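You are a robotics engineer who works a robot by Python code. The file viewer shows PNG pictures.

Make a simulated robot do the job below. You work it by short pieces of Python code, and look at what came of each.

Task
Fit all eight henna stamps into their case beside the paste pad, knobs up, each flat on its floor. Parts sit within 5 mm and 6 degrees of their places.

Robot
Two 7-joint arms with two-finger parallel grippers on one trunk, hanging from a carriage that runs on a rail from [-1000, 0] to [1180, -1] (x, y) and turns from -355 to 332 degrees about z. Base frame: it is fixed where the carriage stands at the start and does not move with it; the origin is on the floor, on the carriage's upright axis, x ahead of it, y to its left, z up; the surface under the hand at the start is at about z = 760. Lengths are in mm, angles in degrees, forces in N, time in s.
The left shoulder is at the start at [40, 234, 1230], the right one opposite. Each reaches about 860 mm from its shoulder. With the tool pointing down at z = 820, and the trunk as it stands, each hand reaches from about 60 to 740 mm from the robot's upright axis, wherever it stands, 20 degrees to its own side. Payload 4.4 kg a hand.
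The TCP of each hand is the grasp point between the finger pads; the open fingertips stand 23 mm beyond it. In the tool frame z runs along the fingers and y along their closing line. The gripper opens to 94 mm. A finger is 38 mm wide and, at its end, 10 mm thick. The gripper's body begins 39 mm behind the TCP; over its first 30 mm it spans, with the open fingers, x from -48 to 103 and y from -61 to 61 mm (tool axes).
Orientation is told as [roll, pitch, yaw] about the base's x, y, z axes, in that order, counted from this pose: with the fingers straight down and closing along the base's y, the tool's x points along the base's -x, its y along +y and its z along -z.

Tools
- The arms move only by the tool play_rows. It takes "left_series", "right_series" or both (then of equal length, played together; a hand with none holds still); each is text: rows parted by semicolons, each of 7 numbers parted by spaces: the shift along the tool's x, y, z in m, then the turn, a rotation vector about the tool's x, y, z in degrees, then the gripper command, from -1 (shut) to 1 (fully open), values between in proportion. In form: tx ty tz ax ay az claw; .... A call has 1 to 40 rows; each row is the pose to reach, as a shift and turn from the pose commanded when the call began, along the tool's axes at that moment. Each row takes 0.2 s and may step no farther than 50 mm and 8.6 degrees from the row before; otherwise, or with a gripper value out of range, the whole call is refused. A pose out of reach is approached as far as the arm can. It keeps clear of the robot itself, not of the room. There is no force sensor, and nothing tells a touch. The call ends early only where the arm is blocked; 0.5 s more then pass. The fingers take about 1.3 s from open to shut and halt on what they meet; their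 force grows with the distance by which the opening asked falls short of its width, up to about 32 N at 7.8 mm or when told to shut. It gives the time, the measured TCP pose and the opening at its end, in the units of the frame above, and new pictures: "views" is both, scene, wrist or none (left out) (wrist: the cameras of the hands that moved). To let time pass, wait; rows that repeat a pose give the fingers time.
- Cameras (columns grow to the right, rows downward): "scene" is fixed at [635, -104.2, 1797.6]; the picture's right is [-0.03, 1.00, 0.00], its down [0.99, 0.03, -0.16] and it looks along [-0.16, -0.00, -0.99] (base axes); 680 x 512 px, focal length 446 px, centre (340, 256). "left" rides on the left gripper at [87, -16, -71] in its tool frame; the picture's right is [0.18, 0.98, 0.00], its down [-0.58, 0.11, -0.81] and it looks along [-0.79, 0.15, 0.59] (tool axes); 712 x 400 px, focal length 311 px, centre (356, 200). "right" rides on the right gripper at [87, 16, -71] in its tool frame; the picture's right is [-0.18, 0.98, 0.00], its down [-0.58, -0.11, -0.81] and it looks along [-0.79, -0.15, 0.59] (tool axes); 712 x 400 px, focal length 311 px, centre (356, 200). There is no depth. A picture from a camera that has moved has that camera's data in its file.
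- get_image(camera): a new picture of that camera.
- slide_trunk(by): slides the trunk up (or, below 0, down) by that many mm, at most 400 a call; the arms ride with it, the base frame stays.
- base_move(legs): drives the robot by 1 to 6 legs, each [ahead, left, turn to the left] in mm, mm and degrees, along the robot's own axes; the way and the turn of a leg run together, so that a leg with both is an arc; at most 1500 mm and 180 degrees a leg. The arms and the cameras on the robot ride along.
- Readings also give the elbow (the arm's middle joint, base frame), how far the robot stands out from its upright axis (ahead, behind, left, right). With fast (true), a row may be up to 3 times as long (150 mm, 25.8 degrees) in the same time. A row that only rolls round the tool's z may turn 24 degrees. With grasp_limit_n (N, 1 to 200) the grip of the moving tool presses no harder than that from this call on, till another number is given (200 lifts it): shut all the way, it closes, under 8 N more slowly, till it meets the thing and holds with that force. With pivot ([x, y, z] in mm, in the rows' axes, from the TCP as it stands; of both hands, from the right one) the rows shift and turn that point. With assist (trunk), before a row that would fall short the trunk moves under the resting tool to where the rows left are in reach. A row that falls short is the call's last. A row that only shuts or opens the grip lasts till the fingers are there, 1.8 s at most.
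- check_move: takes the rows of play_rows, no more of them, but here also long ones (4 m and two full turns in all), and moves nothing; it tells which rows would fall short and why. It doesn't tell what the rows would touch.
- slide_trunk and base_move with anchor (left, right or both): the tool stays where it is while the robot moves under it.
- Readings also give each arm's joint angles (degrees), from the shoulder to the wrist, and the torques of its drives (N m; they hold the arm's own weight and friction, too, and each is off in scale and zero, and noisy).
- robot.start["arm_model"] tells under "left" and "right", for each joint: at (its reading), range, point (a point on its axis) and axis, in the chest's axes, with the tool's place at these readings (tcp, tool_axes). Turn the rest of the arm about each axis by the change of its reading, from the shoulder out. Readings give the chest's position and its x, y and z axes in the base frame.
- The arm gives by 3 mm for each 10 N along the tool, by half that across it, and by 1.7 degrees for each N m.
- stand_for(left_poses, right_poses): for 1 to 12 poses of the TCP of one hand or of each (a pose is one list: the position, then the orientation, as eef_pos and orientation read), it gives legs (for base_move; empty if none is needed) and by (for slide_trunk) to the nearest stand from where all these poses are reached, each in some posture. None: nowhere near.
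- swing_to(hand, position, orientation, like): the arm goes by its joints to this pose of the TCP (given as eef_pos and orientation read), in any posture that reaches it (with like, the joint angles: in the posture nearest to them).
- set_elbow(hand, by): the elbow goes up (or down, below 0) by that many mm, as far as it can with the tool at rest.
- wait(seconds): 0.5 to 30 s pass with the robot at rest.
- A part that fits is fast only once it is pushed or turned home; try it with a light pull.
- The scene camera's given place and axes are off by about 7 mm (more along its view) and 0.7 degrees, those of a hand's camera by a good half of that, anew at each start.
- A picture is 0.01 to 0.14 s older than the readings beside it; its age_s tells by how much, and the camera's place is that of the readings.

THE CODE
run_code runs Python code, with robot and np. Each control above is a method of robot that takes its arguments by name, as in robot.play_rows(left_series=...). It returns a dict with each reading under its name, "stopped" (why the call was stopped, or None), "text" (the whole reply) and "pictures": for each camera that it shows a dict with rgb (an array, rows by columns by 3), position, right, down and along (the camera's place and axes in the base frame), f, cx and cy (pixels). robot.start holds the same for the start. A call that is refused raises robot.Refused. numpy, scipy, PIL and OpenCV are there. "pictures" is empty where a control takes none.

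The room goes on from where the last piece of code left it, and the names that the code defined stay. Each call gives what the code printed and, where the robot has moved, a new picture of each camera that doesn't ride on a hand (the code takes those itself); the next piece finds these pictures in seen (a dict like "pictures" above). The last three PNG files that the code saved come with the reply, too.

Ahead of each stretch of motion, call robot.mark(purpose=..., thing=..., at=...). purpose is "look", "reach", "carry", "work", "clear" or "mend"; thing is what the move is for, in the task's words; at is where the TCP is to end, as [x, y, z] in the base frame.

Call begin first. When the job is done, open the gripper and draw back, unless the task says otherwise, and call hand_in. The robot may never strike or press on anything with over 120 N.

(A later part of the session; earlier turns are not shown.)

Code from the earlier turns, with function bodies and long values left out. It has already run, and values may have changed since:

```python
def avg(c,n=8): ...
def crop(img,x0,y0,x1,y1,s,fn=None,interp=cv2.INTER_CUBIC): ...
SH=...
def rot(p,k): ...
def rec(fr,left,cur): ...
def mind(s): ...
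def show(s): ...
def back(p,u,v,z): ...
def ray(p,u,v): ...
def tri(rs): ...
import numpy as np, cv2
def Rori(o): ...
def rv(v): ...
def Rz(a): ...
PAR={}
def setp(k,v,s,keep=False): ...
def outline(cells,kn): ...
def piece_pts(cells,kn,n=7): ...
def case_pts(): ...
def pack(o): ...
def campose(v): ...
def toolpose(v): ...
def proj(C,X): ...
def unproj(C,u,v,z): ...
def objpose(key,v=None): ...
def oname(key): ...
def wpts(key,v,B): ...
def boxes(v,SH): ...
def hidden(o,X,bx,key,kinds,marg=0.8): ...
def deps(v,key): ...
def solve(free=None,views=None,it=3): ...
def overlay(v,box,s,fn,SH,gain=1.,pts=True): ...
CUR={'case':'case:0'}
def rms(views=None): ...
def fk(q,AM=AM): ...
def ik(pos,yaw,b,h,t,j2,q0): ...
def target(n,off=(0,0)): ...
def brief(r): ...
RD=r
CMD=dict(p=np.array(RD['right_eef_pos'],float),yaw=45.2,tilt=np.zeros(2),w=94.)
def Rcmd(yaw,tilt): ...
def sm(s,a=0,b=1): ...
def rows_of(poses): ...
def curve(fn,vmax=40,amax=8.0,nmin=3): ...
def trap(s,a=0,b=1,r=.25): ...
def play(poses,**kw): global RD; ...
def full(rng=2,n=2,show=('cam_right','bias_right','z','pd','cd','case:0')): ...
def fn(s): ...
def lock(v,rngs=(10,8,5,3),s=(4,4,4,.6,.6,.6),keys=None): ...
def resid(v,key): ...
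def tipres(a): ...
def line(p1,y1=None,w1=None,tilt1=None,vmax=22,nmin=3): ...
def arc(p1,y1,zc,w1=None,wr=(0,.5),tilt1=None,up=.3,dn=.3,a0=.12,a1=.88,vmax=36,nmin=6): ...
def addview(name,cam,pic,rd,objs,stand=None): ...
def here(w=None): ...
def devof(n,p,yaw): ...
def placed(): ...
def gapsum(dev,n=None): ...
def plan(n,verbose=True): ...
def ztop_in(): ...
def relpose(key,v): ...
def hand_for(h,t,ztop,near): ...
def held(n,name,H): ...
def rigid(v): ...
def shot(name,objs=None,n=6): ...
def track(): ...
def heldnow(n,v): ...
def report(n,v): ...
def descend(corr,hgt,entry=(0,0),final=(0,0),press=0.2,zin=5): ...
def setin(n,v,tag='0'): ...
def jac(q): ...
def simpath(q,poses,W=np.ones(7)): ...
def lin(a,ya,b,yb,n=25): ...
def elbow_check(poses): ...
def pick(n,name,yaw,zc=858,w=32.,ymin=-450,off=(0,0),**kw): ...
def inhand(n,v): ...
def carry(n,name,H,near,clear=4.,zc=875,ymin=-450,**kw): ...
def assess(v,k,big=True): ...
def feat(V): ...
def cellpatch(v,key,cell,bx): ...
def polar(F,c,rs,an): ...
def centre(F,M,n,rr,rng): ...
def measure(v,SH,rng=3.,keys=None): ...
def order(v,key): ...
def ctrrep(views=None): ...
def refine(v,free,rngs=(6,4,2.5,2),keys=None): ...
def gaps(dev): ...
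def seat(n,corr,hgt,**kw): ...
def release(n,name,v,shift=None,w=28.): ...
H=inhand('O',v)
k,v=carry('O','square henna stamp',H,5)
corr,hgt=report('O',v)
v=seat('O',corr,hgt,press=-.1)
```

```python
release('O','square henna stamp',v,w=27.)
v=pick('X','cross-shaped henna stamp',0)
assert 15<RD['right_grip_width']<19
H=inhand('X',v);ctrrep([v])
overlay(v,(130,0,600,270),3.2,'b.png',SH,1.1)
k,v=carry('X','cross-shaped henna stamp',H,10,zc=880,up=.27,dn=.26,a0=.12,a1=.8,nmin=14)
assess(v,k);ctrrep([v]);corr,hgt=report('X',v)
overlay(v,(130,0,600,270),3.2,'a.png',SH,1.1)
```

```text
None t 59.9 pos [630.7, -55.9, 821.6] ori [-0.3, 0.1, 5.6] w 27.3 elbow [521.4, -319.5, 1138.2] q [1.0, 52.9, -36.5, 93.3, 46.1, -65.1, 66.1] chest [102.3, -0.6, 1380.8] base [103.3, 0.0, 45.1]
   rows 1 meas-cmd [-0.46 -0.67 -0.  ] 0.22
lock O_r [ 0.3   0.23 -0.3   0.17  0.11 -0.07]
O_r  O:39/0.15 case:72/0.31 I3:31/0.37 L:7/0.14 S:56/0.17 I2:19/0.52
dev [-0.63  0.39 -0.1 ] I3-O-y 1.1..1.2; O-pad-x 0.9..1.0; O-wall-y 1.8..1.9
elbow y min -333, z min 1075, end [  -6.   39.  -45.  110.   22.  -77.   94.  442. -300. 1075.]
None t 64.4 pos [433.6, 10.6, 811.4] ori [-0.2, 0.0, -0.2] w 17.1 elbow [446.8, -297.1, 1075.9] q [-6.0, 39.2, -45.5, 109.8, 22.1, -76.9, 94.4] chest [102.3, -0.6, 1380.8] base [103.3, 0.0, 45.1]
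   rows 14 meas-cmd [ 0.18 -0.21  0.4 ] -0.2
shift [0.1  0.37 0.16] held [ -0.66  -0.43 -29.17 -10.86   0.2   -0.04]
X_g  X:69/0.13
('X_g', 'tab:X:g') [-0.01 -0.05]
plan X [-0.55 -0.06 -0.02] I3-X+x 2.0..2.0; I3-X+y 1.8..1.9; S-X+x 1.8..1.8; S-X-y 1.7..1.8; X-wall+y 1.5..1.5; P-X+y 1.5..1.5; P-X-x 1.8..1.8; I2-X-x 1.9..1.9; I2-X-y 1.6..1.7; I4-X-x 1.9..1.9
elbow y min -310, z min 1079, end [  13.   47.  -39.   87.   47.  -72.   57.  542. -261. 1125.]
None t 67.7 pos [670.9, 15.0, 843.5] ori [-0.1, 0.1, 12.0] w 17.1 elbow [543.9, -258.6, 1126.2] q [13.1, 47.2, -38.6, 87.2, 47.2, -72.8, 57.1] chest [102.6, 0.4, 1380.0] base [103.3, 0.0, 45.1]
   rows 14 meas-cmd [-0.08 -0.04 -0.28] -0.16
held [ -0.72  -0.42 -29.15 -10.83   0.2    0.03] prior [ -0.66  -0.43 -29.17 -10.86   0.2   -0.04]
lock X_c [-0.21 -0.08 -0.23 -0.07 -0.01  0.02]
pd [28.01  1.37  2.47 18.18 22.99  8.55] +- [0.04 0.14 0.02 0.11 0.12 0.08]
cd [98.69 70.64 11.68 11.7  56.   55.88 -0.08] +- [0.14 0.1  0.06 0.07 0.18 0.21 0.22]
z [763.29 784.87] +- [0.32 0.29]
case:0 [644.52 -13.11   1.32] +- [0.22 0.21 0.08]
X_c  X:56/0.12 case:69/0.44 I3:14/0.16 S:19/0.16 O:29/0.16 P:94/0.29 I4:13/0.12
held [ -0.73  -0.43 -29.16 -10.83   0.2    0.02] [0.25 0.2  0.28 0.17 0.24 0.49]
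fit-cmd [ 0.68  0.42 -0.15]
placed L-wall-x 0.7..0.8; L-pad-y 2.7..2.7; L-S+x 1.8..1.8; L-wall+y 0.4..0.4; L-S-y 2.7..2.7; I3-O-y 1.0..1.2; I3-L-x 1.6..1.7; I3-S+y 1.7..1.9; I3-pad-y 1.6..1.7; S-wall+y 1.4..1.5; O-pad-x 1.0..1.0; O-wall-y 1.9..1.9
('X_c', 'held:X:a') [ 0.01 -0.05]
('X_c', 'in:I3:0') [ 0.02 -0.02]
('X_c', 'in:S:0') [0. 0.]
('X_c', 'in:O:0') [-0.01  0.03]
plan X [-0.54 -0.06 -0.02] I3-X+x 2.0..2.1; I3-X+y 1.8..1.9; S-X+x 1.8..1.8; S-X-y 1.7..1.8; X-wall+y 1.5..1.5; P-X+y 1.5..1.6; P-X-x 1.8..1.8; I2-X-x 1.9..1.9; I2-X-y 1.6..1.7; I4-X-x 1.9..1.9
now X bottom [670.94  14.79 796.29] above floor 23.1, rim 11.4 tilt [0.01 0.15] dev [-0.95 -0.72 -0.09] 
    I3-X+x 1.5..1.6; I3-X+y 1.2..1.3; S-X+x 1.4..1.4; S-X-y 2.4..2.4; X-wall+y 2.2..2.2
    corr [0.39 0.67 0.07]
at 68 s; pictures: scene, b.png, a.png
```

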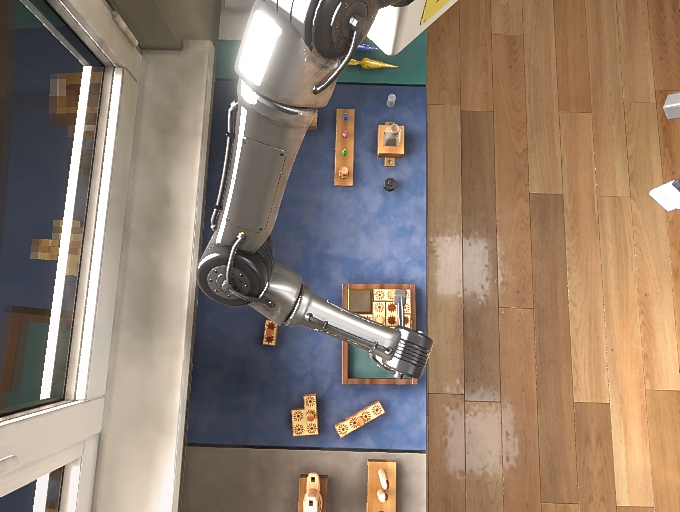

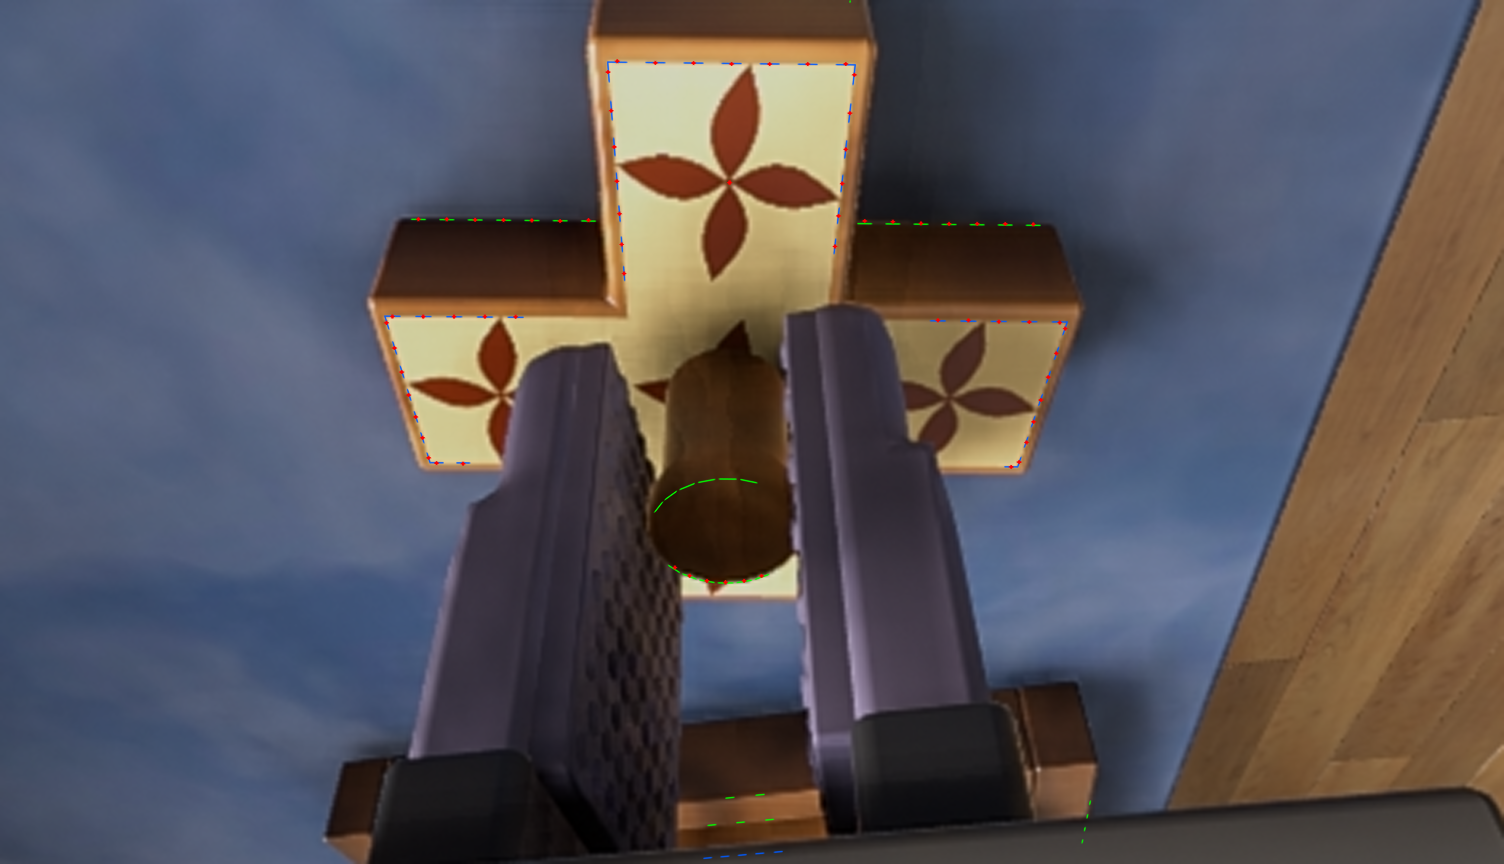

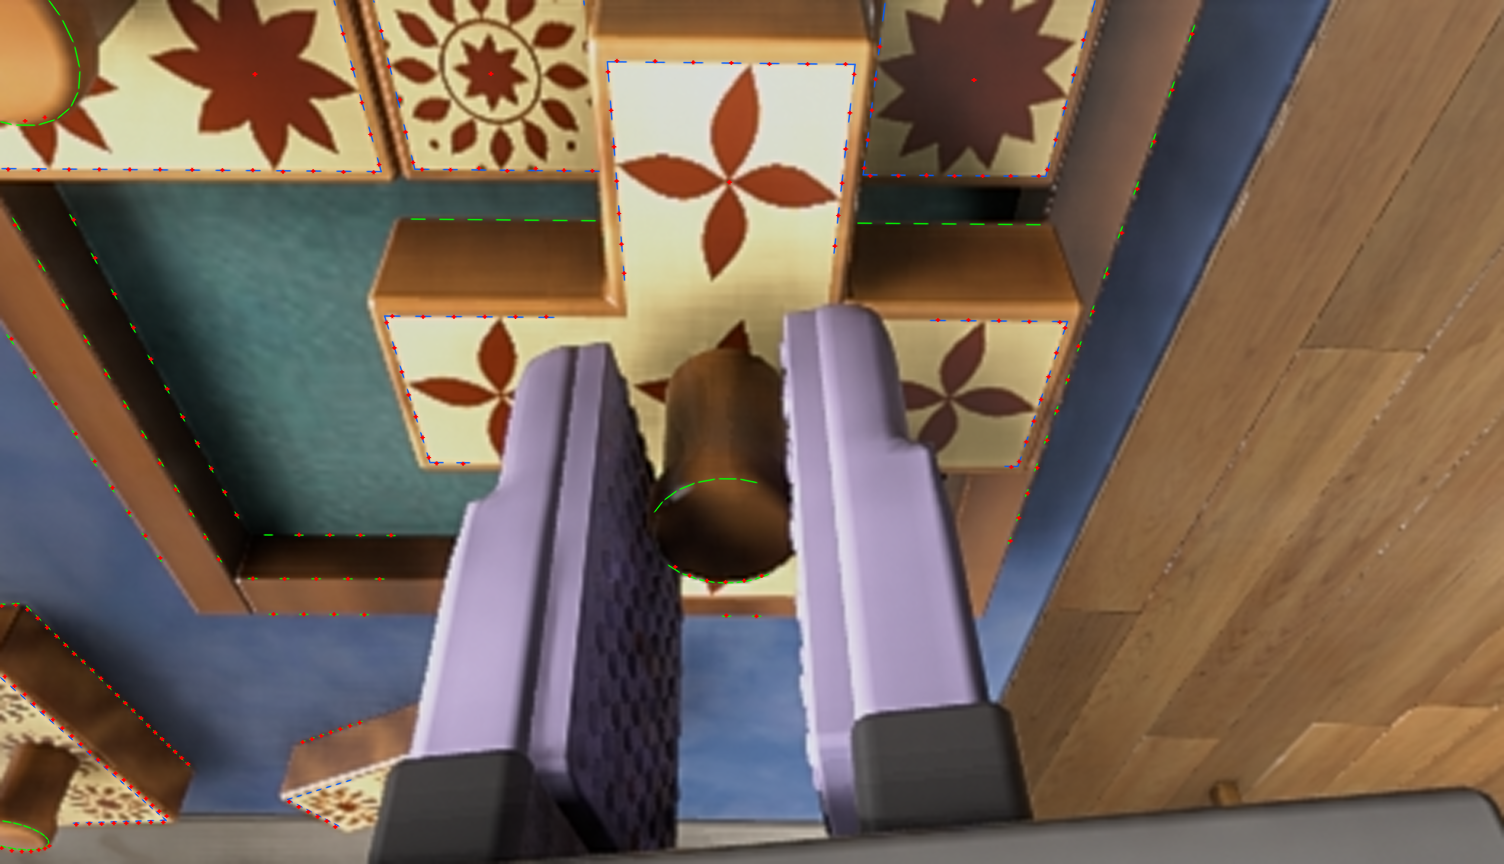

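```python
v=seat('X',corr,hgt,press=-.1)
```

```text
None t 69.2 pos [672.3, 15.8, 821.4] ori [-0.1, 0.1, 12.0] w 17.1 elbow [536.8, -249.1, 1113.7] q [13.4, 45.0, -39.2, 82.8, 46.2, -70.3, 55.4] chest [102.6, 0.5, 1380.0] base [103.3, 0.0, 45.1]
   rows 6 meas-cmd [0.93 0.09 0.64] -0.23
held before/after [ -0.73  -0.43 -29.16 -10.83   0.2    0.02] [ -0.73  -0.43 -29.17 -10.84   0.2    0.11]
lock X_e [-0.21  0.14  0.26 -0.08  0.04  0.03]
fit-cmd [0.82 0.6  0.03]
X_e  X:53/0.10 case:74/0.47 I3:29/0.23 S:27/0.14 O:31/0.14 P:73/0.32 I4:7/0.17
plan X [-0.54 -0.06 -0.02] I3-X+x 2.0..2.1; I3-X+y 1.8..1.9; S-X+x 1.8..1.8; S-X-y 1.7..1.7; X-wall+y 1.6..1.6; P-X+y 1.6..1.6; P-X-x 1.8..1.8; I2-X-x 1.9..1.9; I2-X-y 1.6..1.7; I4-X-x 1.9..1.9
now X bottom [671.42  15.63 773.45] above floor 0.3, rim -11.4 tilt [-0.02  0.24] dev [-0.46  0.12 -0.13] 
    I3-X+x 2.0..2.1; I3-X+y 2.1..2.1; S-X+x 1.9..1.9; S-X-y 1.5..1.5; X-wall+y 1.3..1.4
    corr [-0.08 -0.18  0.11]
at 69 s; pictures: scene, a.png
```

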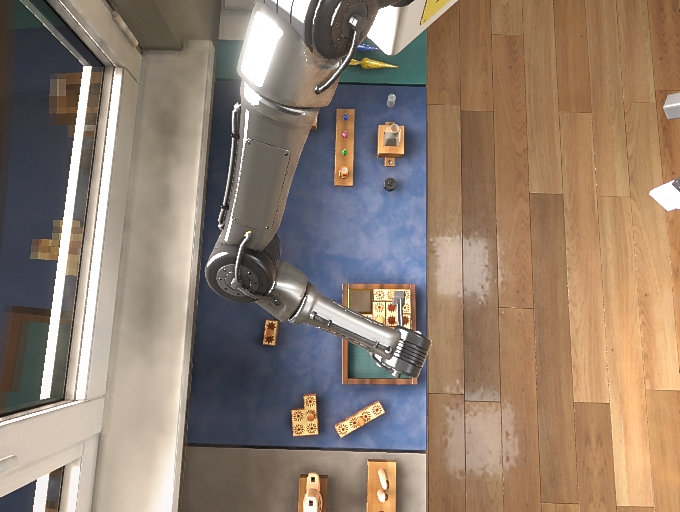

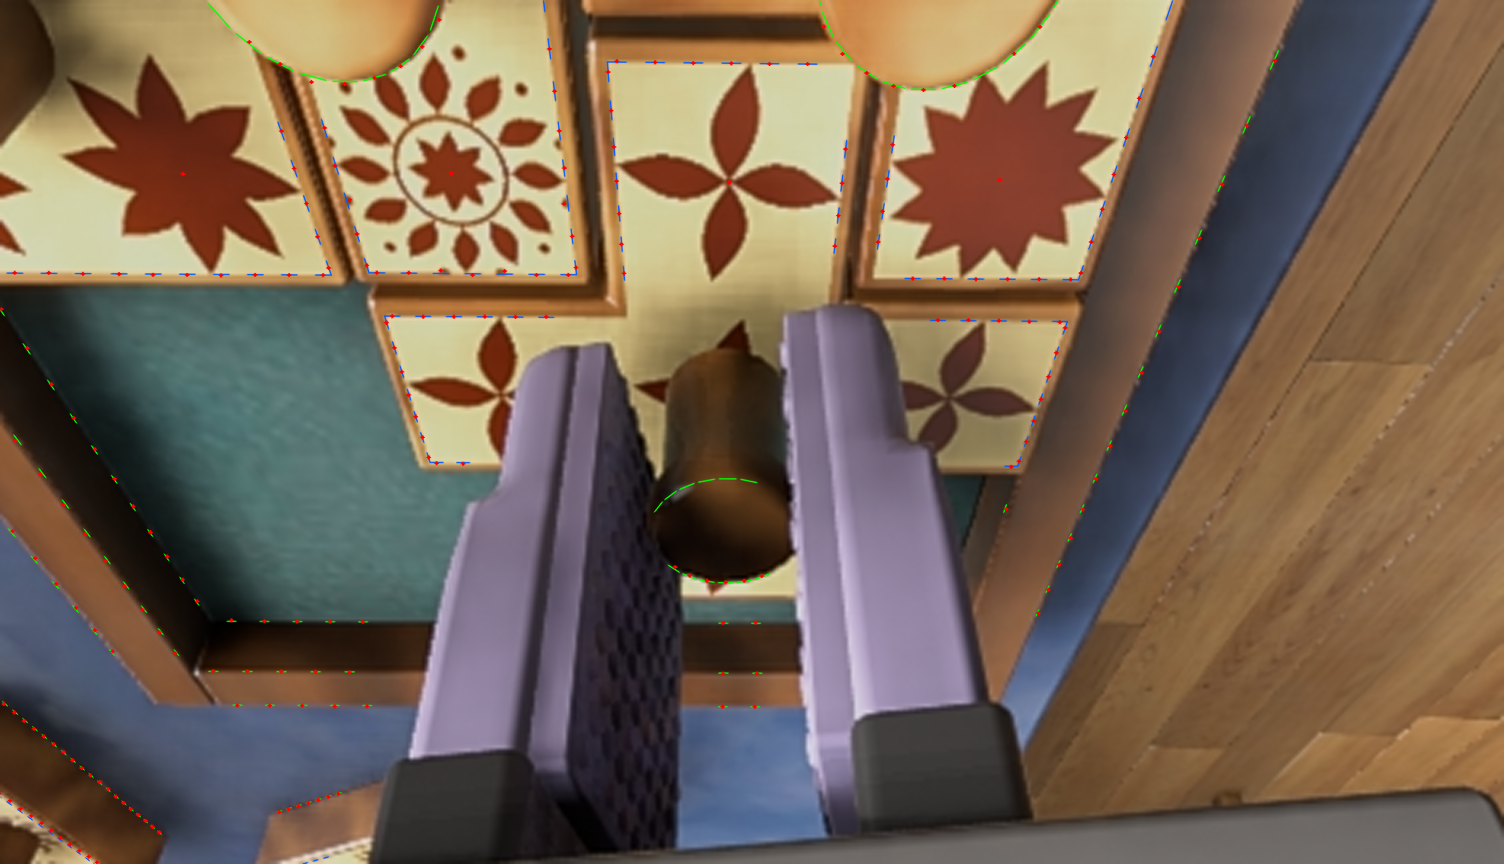

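```python
release('X','cross-shaped henna stamp',v,w=27.)
v=pick('P','P-shaped henna stamp',92)
assert 15<RD['right_grip_width']<19
print(order(v,CUR['P']))
H=inhand('P',v);ctrrep([v])
overlay(v,(130,0,600,270),3.2,'b.png',SH,1.1)
TRK=np.array([.8,.7,-.8])
k,v=carry('P','P-shaped henna stamp',H,0,zc=878,up=.25,dn=.22,a0=.08,a1=.84,nmin=14)
assess(v,k);ctrrep([v]);corr,hgt=report('P',v)
overlay(v,(130,0,600,270),3.2,'a.png',SH,1.1)
```

```text
None t 69.9 pos [672.2, 15.9, 821.4] ori [-0.1, 0.1, 12.0] w 27.0 elbow [536.8, -249.1, 1113.7] q [13.4, 44.9, -39.2, 82.8, 46.2, -70.3, 55.4] chest [102.6, 0.5, 1380.0] base [103.3, 0.0, 45.1]
   rows 1 meas-cmd [0.83 0.19 0.64] -0.23
lock X_r [-0.2   0.06  0.18 -0.03  0.02  0.01]
X_r  X:52/0.12 case:74/0.50 I3:30/0.25 S:26/0.14 O:31/0.15 P:72/0.32
dev [-0.52  0.11 -0.17] I3-X+x 2.0..2.0; I3-X+y 2.1..2.1; S-X+x 1.8..1.9; S-X-y 1.5..1.5; X-wall+y 1.4..1.5
elbow y min -299, z min 1116, end [  22.   53.  -44.   47.   73.  -56.  -64.  577. -258. 1163.]
None t 76.1 pos [825.5, -159.0, 811.2] ori [0.3, 0.1, 92.1] w 17.2 elbow [575.3, -257.8, 1159.8] q [21.5, 52.5, -42.4, 46.7, 72.0, -56.6, -64.0] chest [102.6, 0.5, 1380.0] base [103.3, 0.0, 45.1]
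   rows 23 meas-cmd [1.58 0.24 0.2 ] 0.1
[(10, 0.62), (10, 1.0), (10, 1.0)]
shift [0.91 0.42 0.23] held [  0.73  -0.48 -29.05 -86.32  -0.18  -0.14]
P_g  P:74/0.27 case:20/0.17 I3:30/0.75 X:21/0.34 S:27/0.64 O:20/0.83 I4:12/0.43
('P_g', 'tab:P:g') [ 0.06  0.06  0.   -0.01 -0.02 -0.03]
plan P [-0.44  0.12 -0.02] O-P+x 1.8..1.9; P-wall-y 1.6..1.7; P-X+y 1.6..1.7; P-X-x 1.8..1.9; I4-P-x 1.8..1.9
elbow y min -314, z min 1144, end [   9.   52.  -35.   85.   52.  -68.   65.  543. -291. 1144.]
None t 81.0 pos [699.7, -39.4, 843.3] ori [-0.2, -0.1, -1.9] w 17.0 elbow [546.6, -292.2, 1147.6] q [10.5, 52.9, -37.6, 84.9, 52.5, -67.4, 65.9] chest [101.3, -0.3, 1380.9] base [103.3, 0.0, 45.1]
   rows 23 meas-cmd [ 0.46  0.38 -0.07] 0.45
held [  0.81  -0.48 -29.2  -86.29  -0.14  -0.07] prior [  0.73  -0.48 -29.05 -86.32  -0.18  -0.14]
lock P_c [ 0.15  0.74 -0.25 -0.04 -0.04 -0.07]
pd [28.01  1.33  2.47 18.2  22.99  8.57] +- [0.04 0.12 0.02 0.1  0.1  0.07]
cd [98.74 70.69 11.65 11.73 56.04 55.94 -0.09] +- [0.12 0.08 0.05 0.07 0.17 0.2  0.22]
z [763.29 784.9 ] +- [0.29 0.26]
case:0 [644.52 -13.03   1.34] +- [0.18 0.18 0.07]
P_c  P:59/0.20 case:54/0.25 X:40/0.14 I4:16/0.24
held [  0.81  -0.46 -29.17 -86.3   -0.14  -0.07] [0.2  0.18 0.25 0.16 0.24 0.44]
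fit-cmd [ 0.7   0.67 -0.44]
placed L-wall-x 0.7..0.8; L-pad-y 2.7..2.7; L-S+x 1.8..1.9; L-wall+y 0.4..0.5; L-S-y 2.7..2.7; I3-X+x 2.0..2.0; I3-X+y 2.1..2.1; I3-O-y 1.0..1.2; I3-L-x 1.6..1.7; I3-S+y 1.7..1.8; I3-pad-y 1.6..1.6; S-X+x 1.8..1.9; S-wall+y 1.5..1.6; S-X-y 1.5..1.5; O-pad-x 0.9..1.0; O-wall-y 1.9..2.0; X-wall+y 1.4..1.5
('P_c', 'held:P:a') [-0.03 -0.07 -0.02 -0.01  0.04 -0.05]
('P_c', 'in:X:0') [-0.07 -0.06]
plan P [-0.45  0.1  -0.02] O-P+x 1.8..1.9; P-wall-y 1.6..1.6; P-X+y 1.6..1.7; P-X-x 1.8..1.9; I4-P-x 1.8..1.9
now P bottom [700.8  -39.78 795.56] above floor 22.4, rim 10.7 tilt [-0.31 -0.12] dev [-0.38 -0.05  0.35] 
    O-P+x 1.8..2.1; P-wall-y 1.2..1.6; P-X+y 1.6..2.1; P-X-x 1.6..1.9
    corr [-0.07  0.15 -0.37]
at 81 s; pictures: scene, b.png, a.png
```

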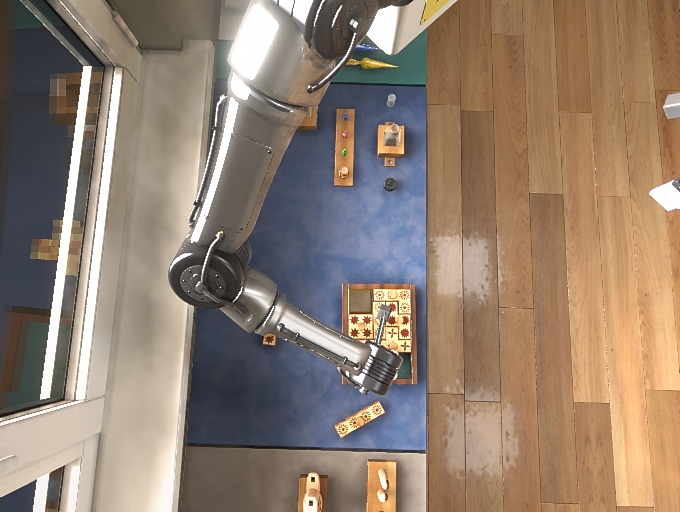

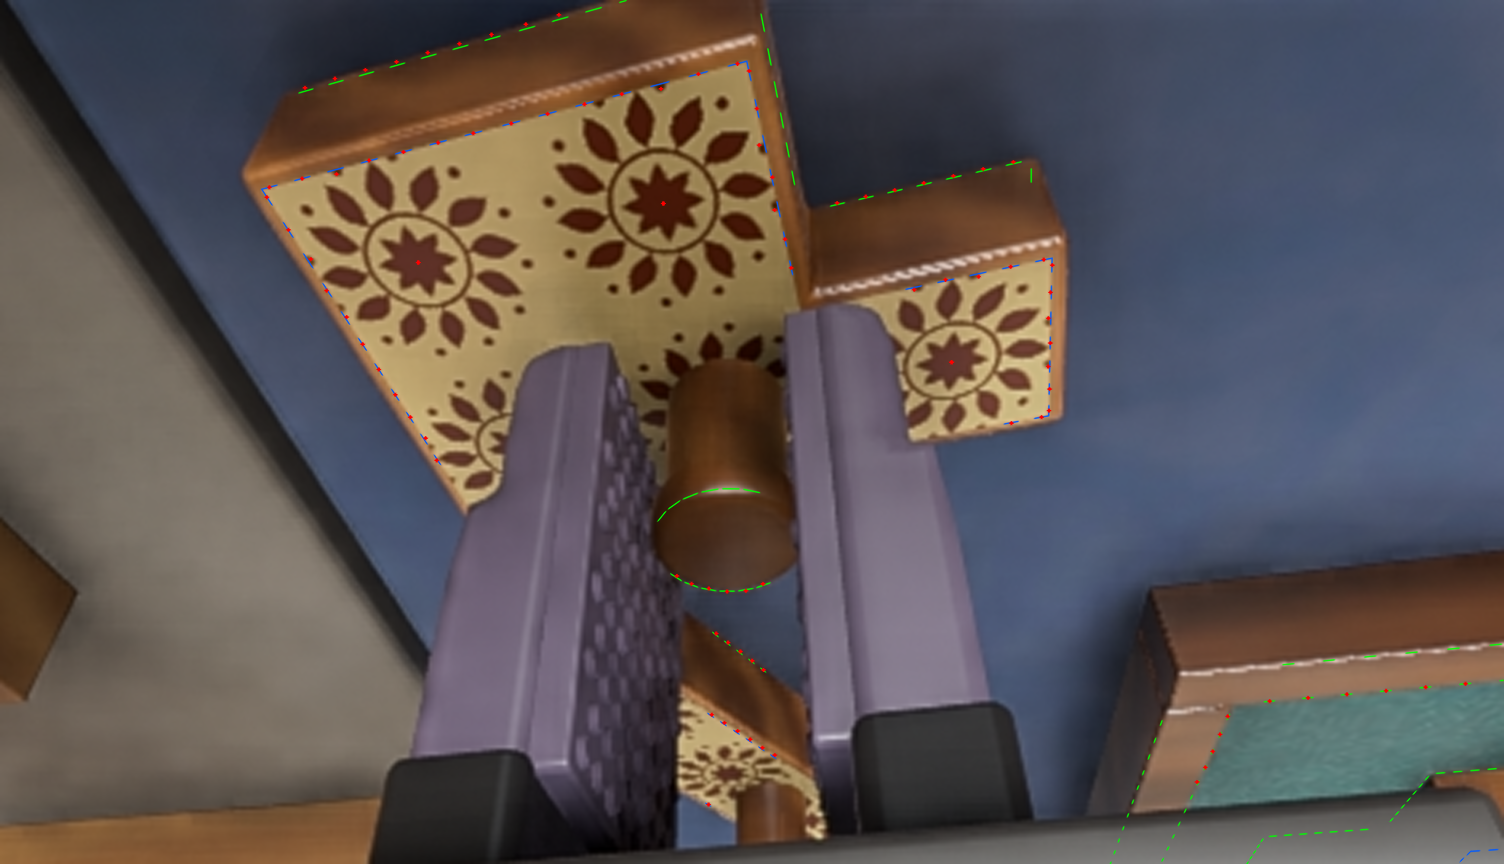

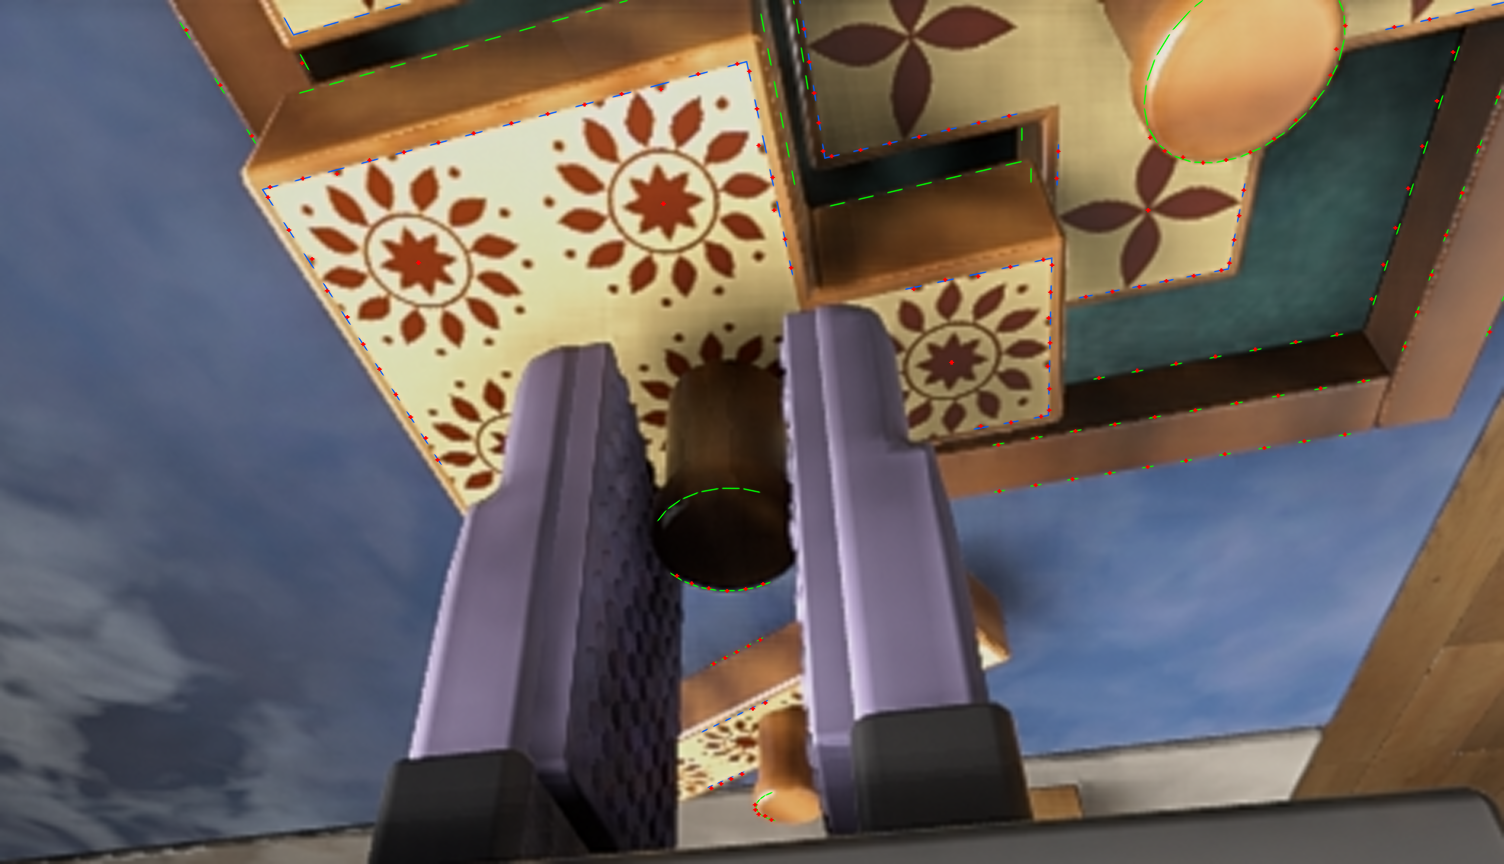

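```python
v=seat('P',corr,hgt,press=-.1)
```

```text
None t 82.4 pos [699.9, -39.1, 820.7] ori [-0.2, 0.0, -2.5] w 17.0 elbow [540.6, -279.1, 1135.2] q [10.9, 50.4, -38.2, 80.5, 51.5, -65.4, 64.5] chest [101.3, -0.3, 1381.0] base [103.3, 0.0, 45.1]
   rows 6 meas-cmd [ 0.73  0.53 -0.38] 0.23
held before/after [  0.81  -0.46 -29.17 -86.3   -0.14  -0.07] [  0.82  -0.45 -29.19 -86.3   -0.05  -0.02]
lock P_e [ 0.2   0.55  0.8   0.02 -0.03 -0.08]
fit-cmd [ 1.19  1.15 -0.39]
P_e  P:59/0.17 case:68/0.28 X:54/0.15 O:15/0.11 I4:9/0.20
plan P [-0.44  0.11 -0.02] O-P+x 1.8..1.8; P-wall-y 1.6..1.6; P-X+y 1.5..1.7; P-X-x 1.8..1.9; I4-P-x 1.8..1.9
now P bottom [701.16 -39.06 773.28] above floor 0.1, rim -11.6 tilt [-0.17  0.01] dev [ 0.02  0.69 -0.13] 
    O-P+x 2.2..2.3; P-wall-y 2.2..2.3; P-X+y 1.0..1.0; P-X-x 2.4..2.4
    corr [-0.45 -0.59  0.11]
at 82 s; pictures: scene, a.png
```

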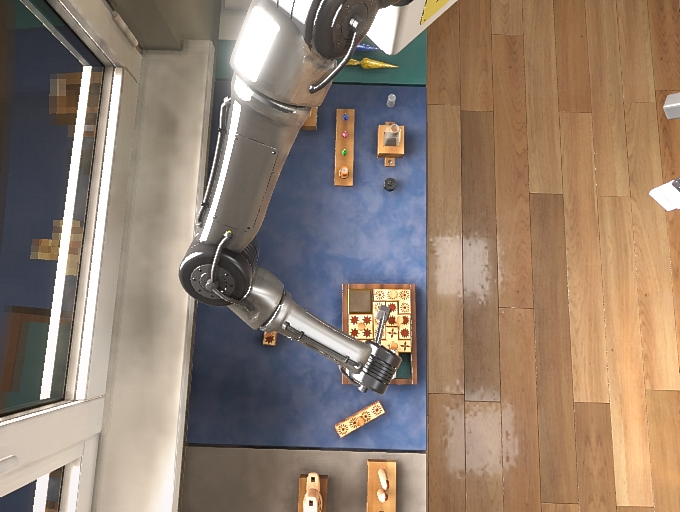

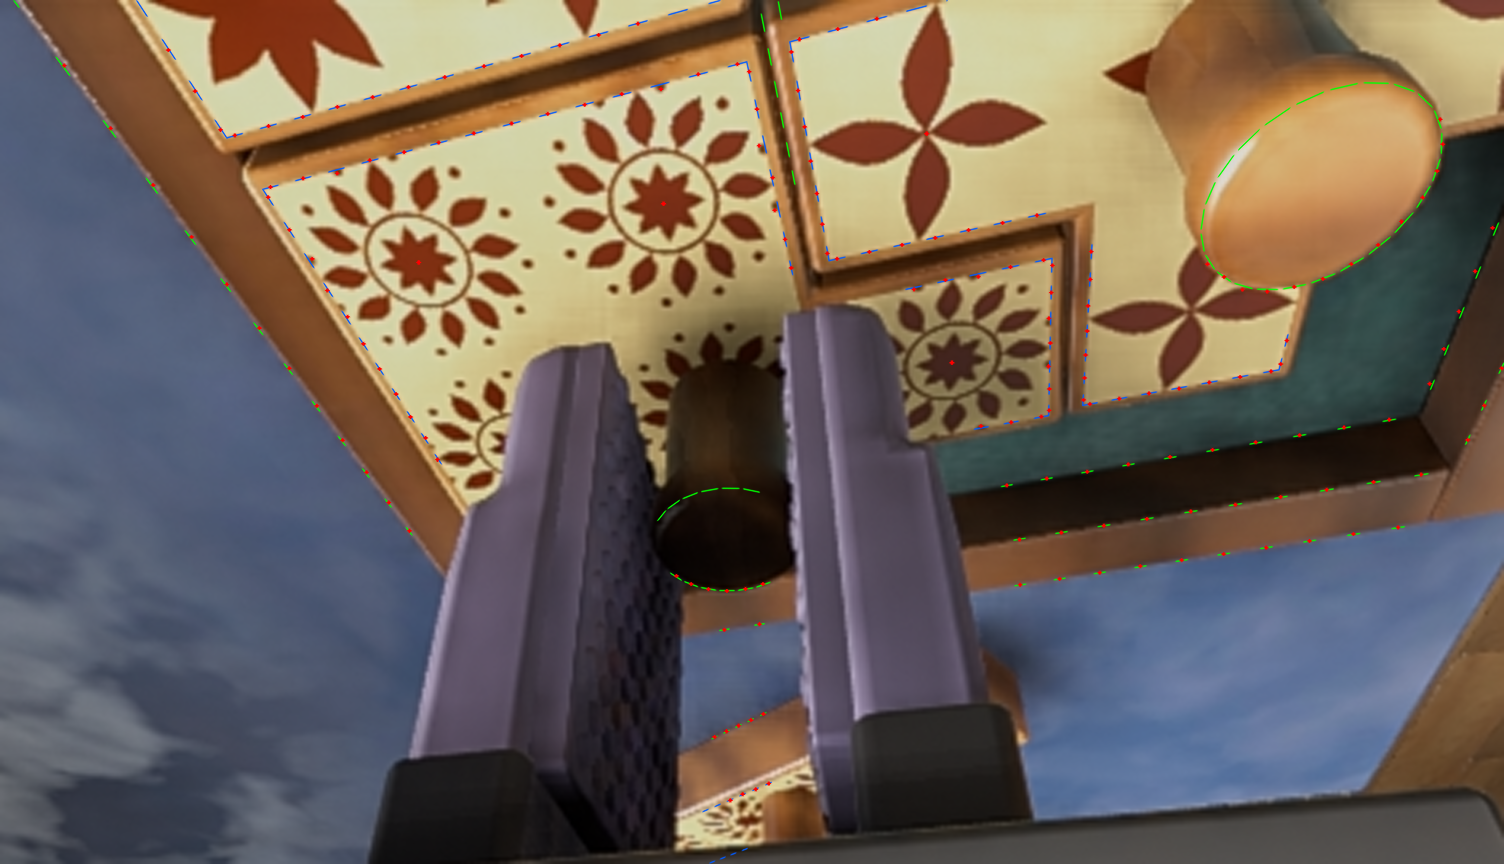

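```python
release('P','P-shaped henna stamp',v,w=27.)
t=plan('I4');d=t[:2]-PAR[CUR['P']][:2];yp=np.degrees(np.arctan2(d[1],d[0]));yk=yp+(PAR[CUR['I4']][2]-t[2]);print(d,yp,yk)
v=pick('I4','four-cell bar henna stamp',yk,off=1.0*np.array([np.cos(np.radians(yk)),np.sin(np.radians(yk))]))
assert 15<RD['right_grip_width']<19
H=inhand('I4',v);ctrrep([v])
overlay(v,(130,0,600,270),3.2,'b.png',SH,1.1)
TRK=np.array([.8,.7,-.5])
k,v=carry('I4','four-cell bar henna stamp',H,yp,zc=875,up=.3,dn=.28,a0=.1,a1=.78,nmin=14)
assess(v,k);ctrrep([v]);corr,hgt=report('I4',v)
p,R=toolpose(v);print('P knob in tool',R.T@(np.r_[PAR[CUR['P']][:2],ztop_in()+23]-p))
overlay(v,(130,0,600,270),3.2,'a.png',SH,1.1)
```

```text
None t 82.9 pos [699.9, -39.3, 820.8] ori [-0.1, 0.0, -2.5] w 27.0 elbow [540.6, -279.1, 1135.2] q [10.8, 50.5, -38.2, 80.5, 51.5, -65.4, 64.4] chest [101.3, -0.3, 1380.9] base [103.3, 0.0, 45.1]
   rows 1 meas-cmd [ 0.73  0.33 -0.28] 0.23
lock P_r [-0.28  0.21  0.87  0.07  0.01 -0.27]
P_r  P:58/0.17 case:63/0.28 X:54/0.15 O:10/0.14 I4:28/0.48
dev [ 0.07  0.13 -0.12] O-P+x 2.2..2.4; P-wall-y 1.6..1.7; P-X+y 1.5..1.6; P-X-x 2.4..2.4
plan I4 [-0.1   0.06  0.07] I2-I4-y 1.5..1.6; I4-wall+x 1.6..1.7; I4-P-x 1.4..1.7; I4-X-x 2.0..2.1; I4-wall-y 1.5..1.6
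[27.51 14.57] 27.90385866028314 -123.25803742218622
elbow y min -296, z min 1116, end [  26.   36.  -17.   41.   43.  -68.  151.  561. -169. 1116.]
None t 91.4 pos [830.8, -52.9, 811.2] ori [0.0, 0.0, -123.4] w 17.4 elbow [560.7, -164.0, 1115.6] q [26.1, 35.6, -17.1, 41.2, 42.7, -68.0, 150.9] chest [101.3, -0.3, 1381.2] base [103.3, 0.0, 45.1]
   rows 34 meas-cmd [ 0.24 -0.51  0.2 ] -0.14
shift [ 0.98 -0.38  0.66] held [ -1.1   -0.   -29.22  64.18  -0.03   0.  ]
I4_g  I4:75/0.66 case:17/0.06 I3:50/0.73 L:15/0.96 X:65/0.28 S:25/0.12 O:18/0.69 P:42/0.37
('I4_g', 'tab:I4:g') [0.06 0.05]
('I4_g', 'in:X:0') [-0.09  0.1 ]
('I4_g', 'in:P:0') [-0.09  0.06]
plan I4 [-0.1   0.06  0.07] I2-I4-y 1.5..1.5; I4-wall+x 1.5..1.7; I4-P-x 1.4..1.7; I4-X-x 2.0..2.1; I4-wall-y 1.5..1.6
elbow y min -279, z min 1116, end [  17.   52.  -42.   78.   55.  -67.   33.  562. -267. 1150.]
None t 99.7 pos [728.7, -23.3, 841.9] ori [-0.1, 0.2, 26.9] w 17.4 elbow [563.2, -268.3, 1147.2] q [17.0, 51.4, -41.4, 77.9, 55.3, -66.9, 33.3] chest [101.3, -0.3, 1380.7] base [103.3, 0.0, 45.1]
   rows 40 meas-cmd [-0.11  1.88 -1.41] -0.32
held [ -0.6   -0.29 -29.38  63.48   0.01   0.22] prior [ -1.1   -0.   -29.22  64.18  -0.03   0.  ]
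lock I4_c [ 0.75 -0.93  0.33  0.07 -0.02 -0.04]
pd [28.    1.35  2.46 18.23 22.99  8.58] +- [0.03 0.11 0.01 0.09 0.09 0.06]
cd [98.64 70.61 11.66 11.75 56.   55.86 -0.09] +- [0.1  0.08 0.05 0.07 0.17 0.2  0.22]
z [763.28 784.92] +- [0.26 0.23]
case:0 [644.36 -12.99   1.35] +- [0.16 0.16 0.06]
I4_c  I4:55/0.20 case:34/0.35 X:39/0.10 P:44/0.30
held [ -0.62  -0.32 -29.36  63.5    0.01   0.22] [0.2  0.22 0.27 0.33 0.38 0.55]
fit-cmd [ 0.52  0.66 -0.85]
placed L-wall-x 0.7..0.8; L-pad-y 2.7..2.7; L-S+x 1.8..1.9; L-wall+y 0.4..0.4; L-S-y 2.7..2.7; I3-X+x 2.0..2.0; I3-X+y 2.0..2.0; I3-O-y 1.0..1.2; I3-L-x 1.6..1.7; I3-S+y 1.7..1.8; I3-pad-y 1.6..1.7; S-X+x 1.8..1.9; S-wall+y 1.5..1.6; S-X-y 1.5..1.5; O-P+x 2.3..2.4; O-pad-x 0.9..0.9; O-wall-y 1.9..1.9; X-wall+y 1.4..1.4; P-wall-y 1.6..1.7; P-X+y 1.5..1.6; P-X-x 2.4..2.4
('I4_c', 'held:I4:a') [ 0.03 -0.04 -0.01 -0.07]
('I4_c', 'in:X:0') [-0.06  0.  ]
('I4_c', 'in:P:0') [-0.1  -0.04]
plan I4 [-0.1   0.07  0.09] I2-I4-y 1.5..1.6; I4-wall+x 1.5..1.7; I4-P-x 1.4..1.7; I4-X-x 2.0..2.1; I4-wall-y 1.5..1.6
now I4 bottom [728.78 -25.18 794.87] above floor 21.7, rim 10.0 tilt [-0.16  0.29] dev [ 0.13 -0.16 -0.89] 
    I4-wall+x 0.5..2.2; I4-P-x 0.9..2.1; I4-X-x 2.8..3.2; I4-wall-y 1.1..1.5
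    corr [-0.23  0.22  0.98]
P knob in tool [31.9  -0.52 28.13]
at 100 s; pictures: scene, b.png, a.png
```

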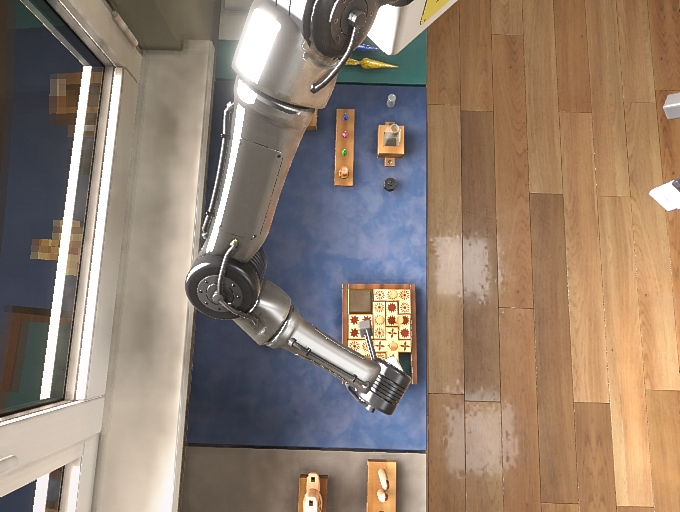

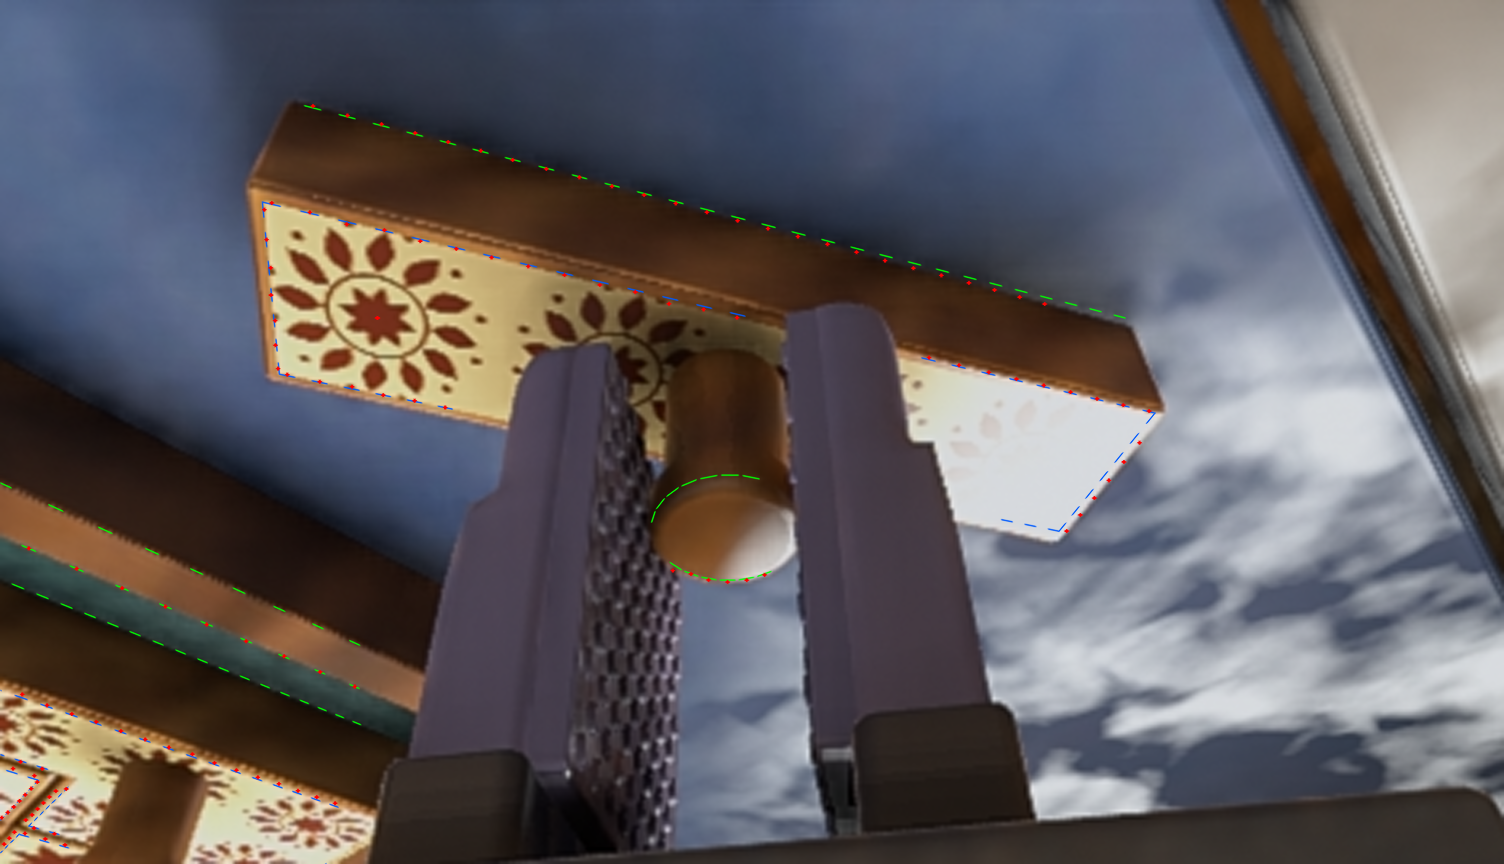

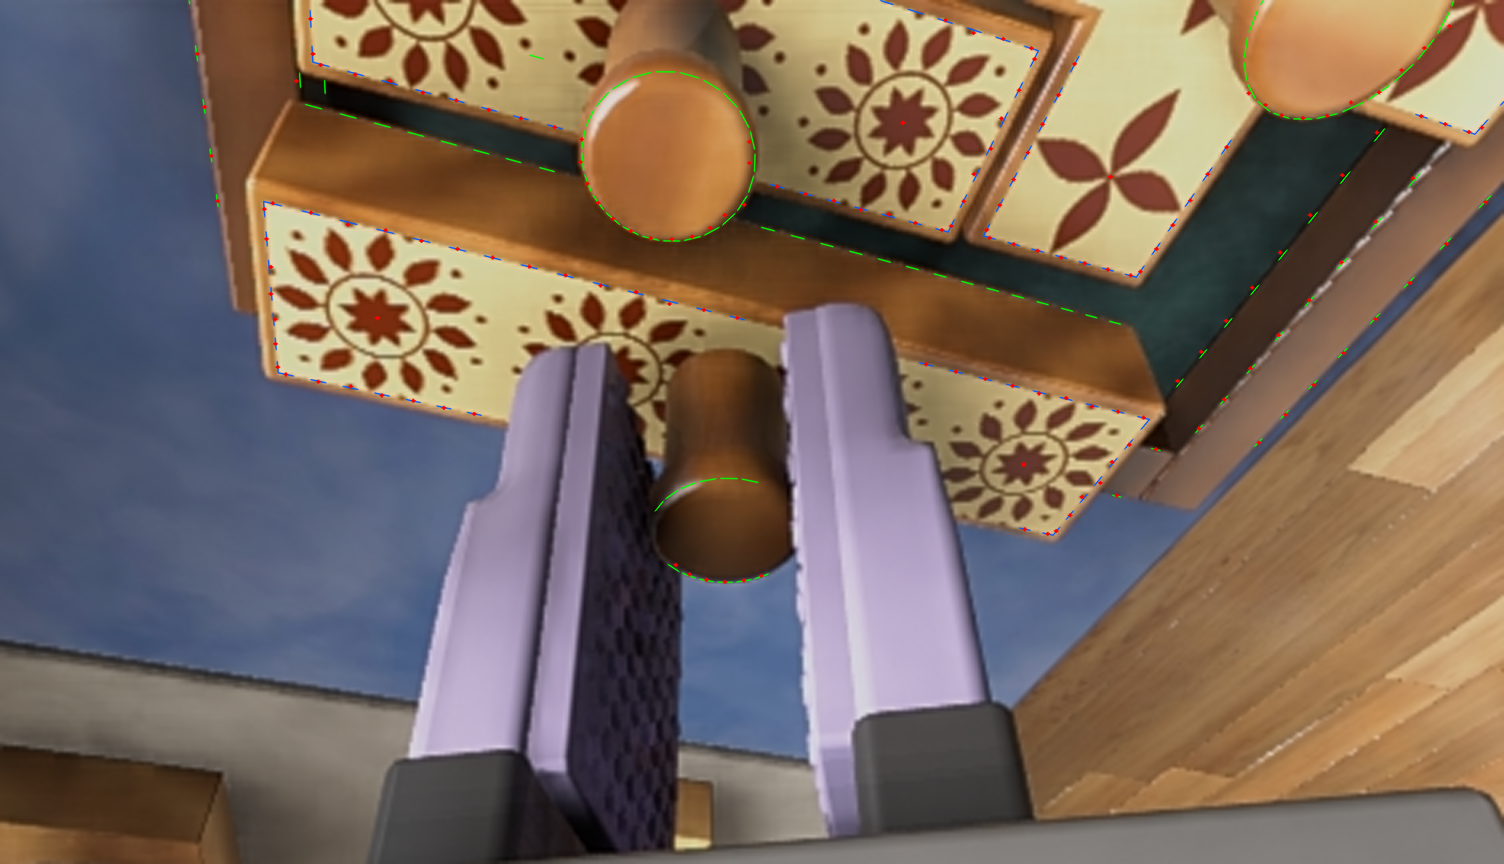

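```python
def descend(corr,hgt,entry=(0,0),final=(0,0),press=0.2):
    p0=CMD['p'].copy();y=CMD['yaw']+corr[2];t=CMD['tilt'].copy();w=CMD['w'];e=np.array(entry,float);f=np.array(final,float)
    zs=[-.8,-2.5,-hgt*.3,-hgt*.55,-hgt*.8,-hgt+.7,-hgt-press];ks=[0,0,0,0,.5,1,1]
    return [(np.r_[p0[:2]+corr[:2]+e+(f-e)*a,p0[2]+z],y,t,w) for z,a in zip(zs,ks)]
v=seat('I4',corr+np.array([-.15,-.3,0]),hgt,press=-.1)
```

```text
None t 101.4 pos [729.5, -25.5, 822.0] ori [0.0, 0.0, 28.1] w 17.4 elbow [556.4, -254.9, 1140.4] q [17.3, 49.3, -42.1, 73.9, 54.6, -64.8, 30.4] chest [101.3, -0.3, 1380.7] base [103.3, 0.0, 45.1]
   rows 7 meas-cmd [ 1.07 -0.24  0.3 ] -0.1
held before/after [ -0.62  -0.32 -29.36  63.5    0.01   0.22] [ -0.61  -0.35 -29.36  63.58   0.06   0.02]
lock I4_e [-0.26  0.68  0.22  0.04  0.01  0.01]
fit-cmd [0.79 0.51 0.13]
I4_e  I4:50/0.16 case:34/0.28 X:53/0.15 P:44/0.28
plan I4 [-0.1   0.07  0.09] I2-I4-y 1.5..1.5; I4-wall+x 1.5..1.7; I4-P-x 1.4..1.7; I4-X-x 2.0..2.1; I4-wall-y 1.5..1.6
now I4 bottom [728.79 -25.3  774.22] above floor 1.1, rim -10.7 tilt [0.06 0.11] dev [ 0.11 -0.24  0.37] 
    I4-wall+x 1.0..1.7; I4-P-x 1.5..2.1; I4-X-x 1.9..2.2; I4-wall-y 1.1..1.3
    corr [-0.22  0.31 -0.28]
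at 101 s; pictures: scene, a.png
```

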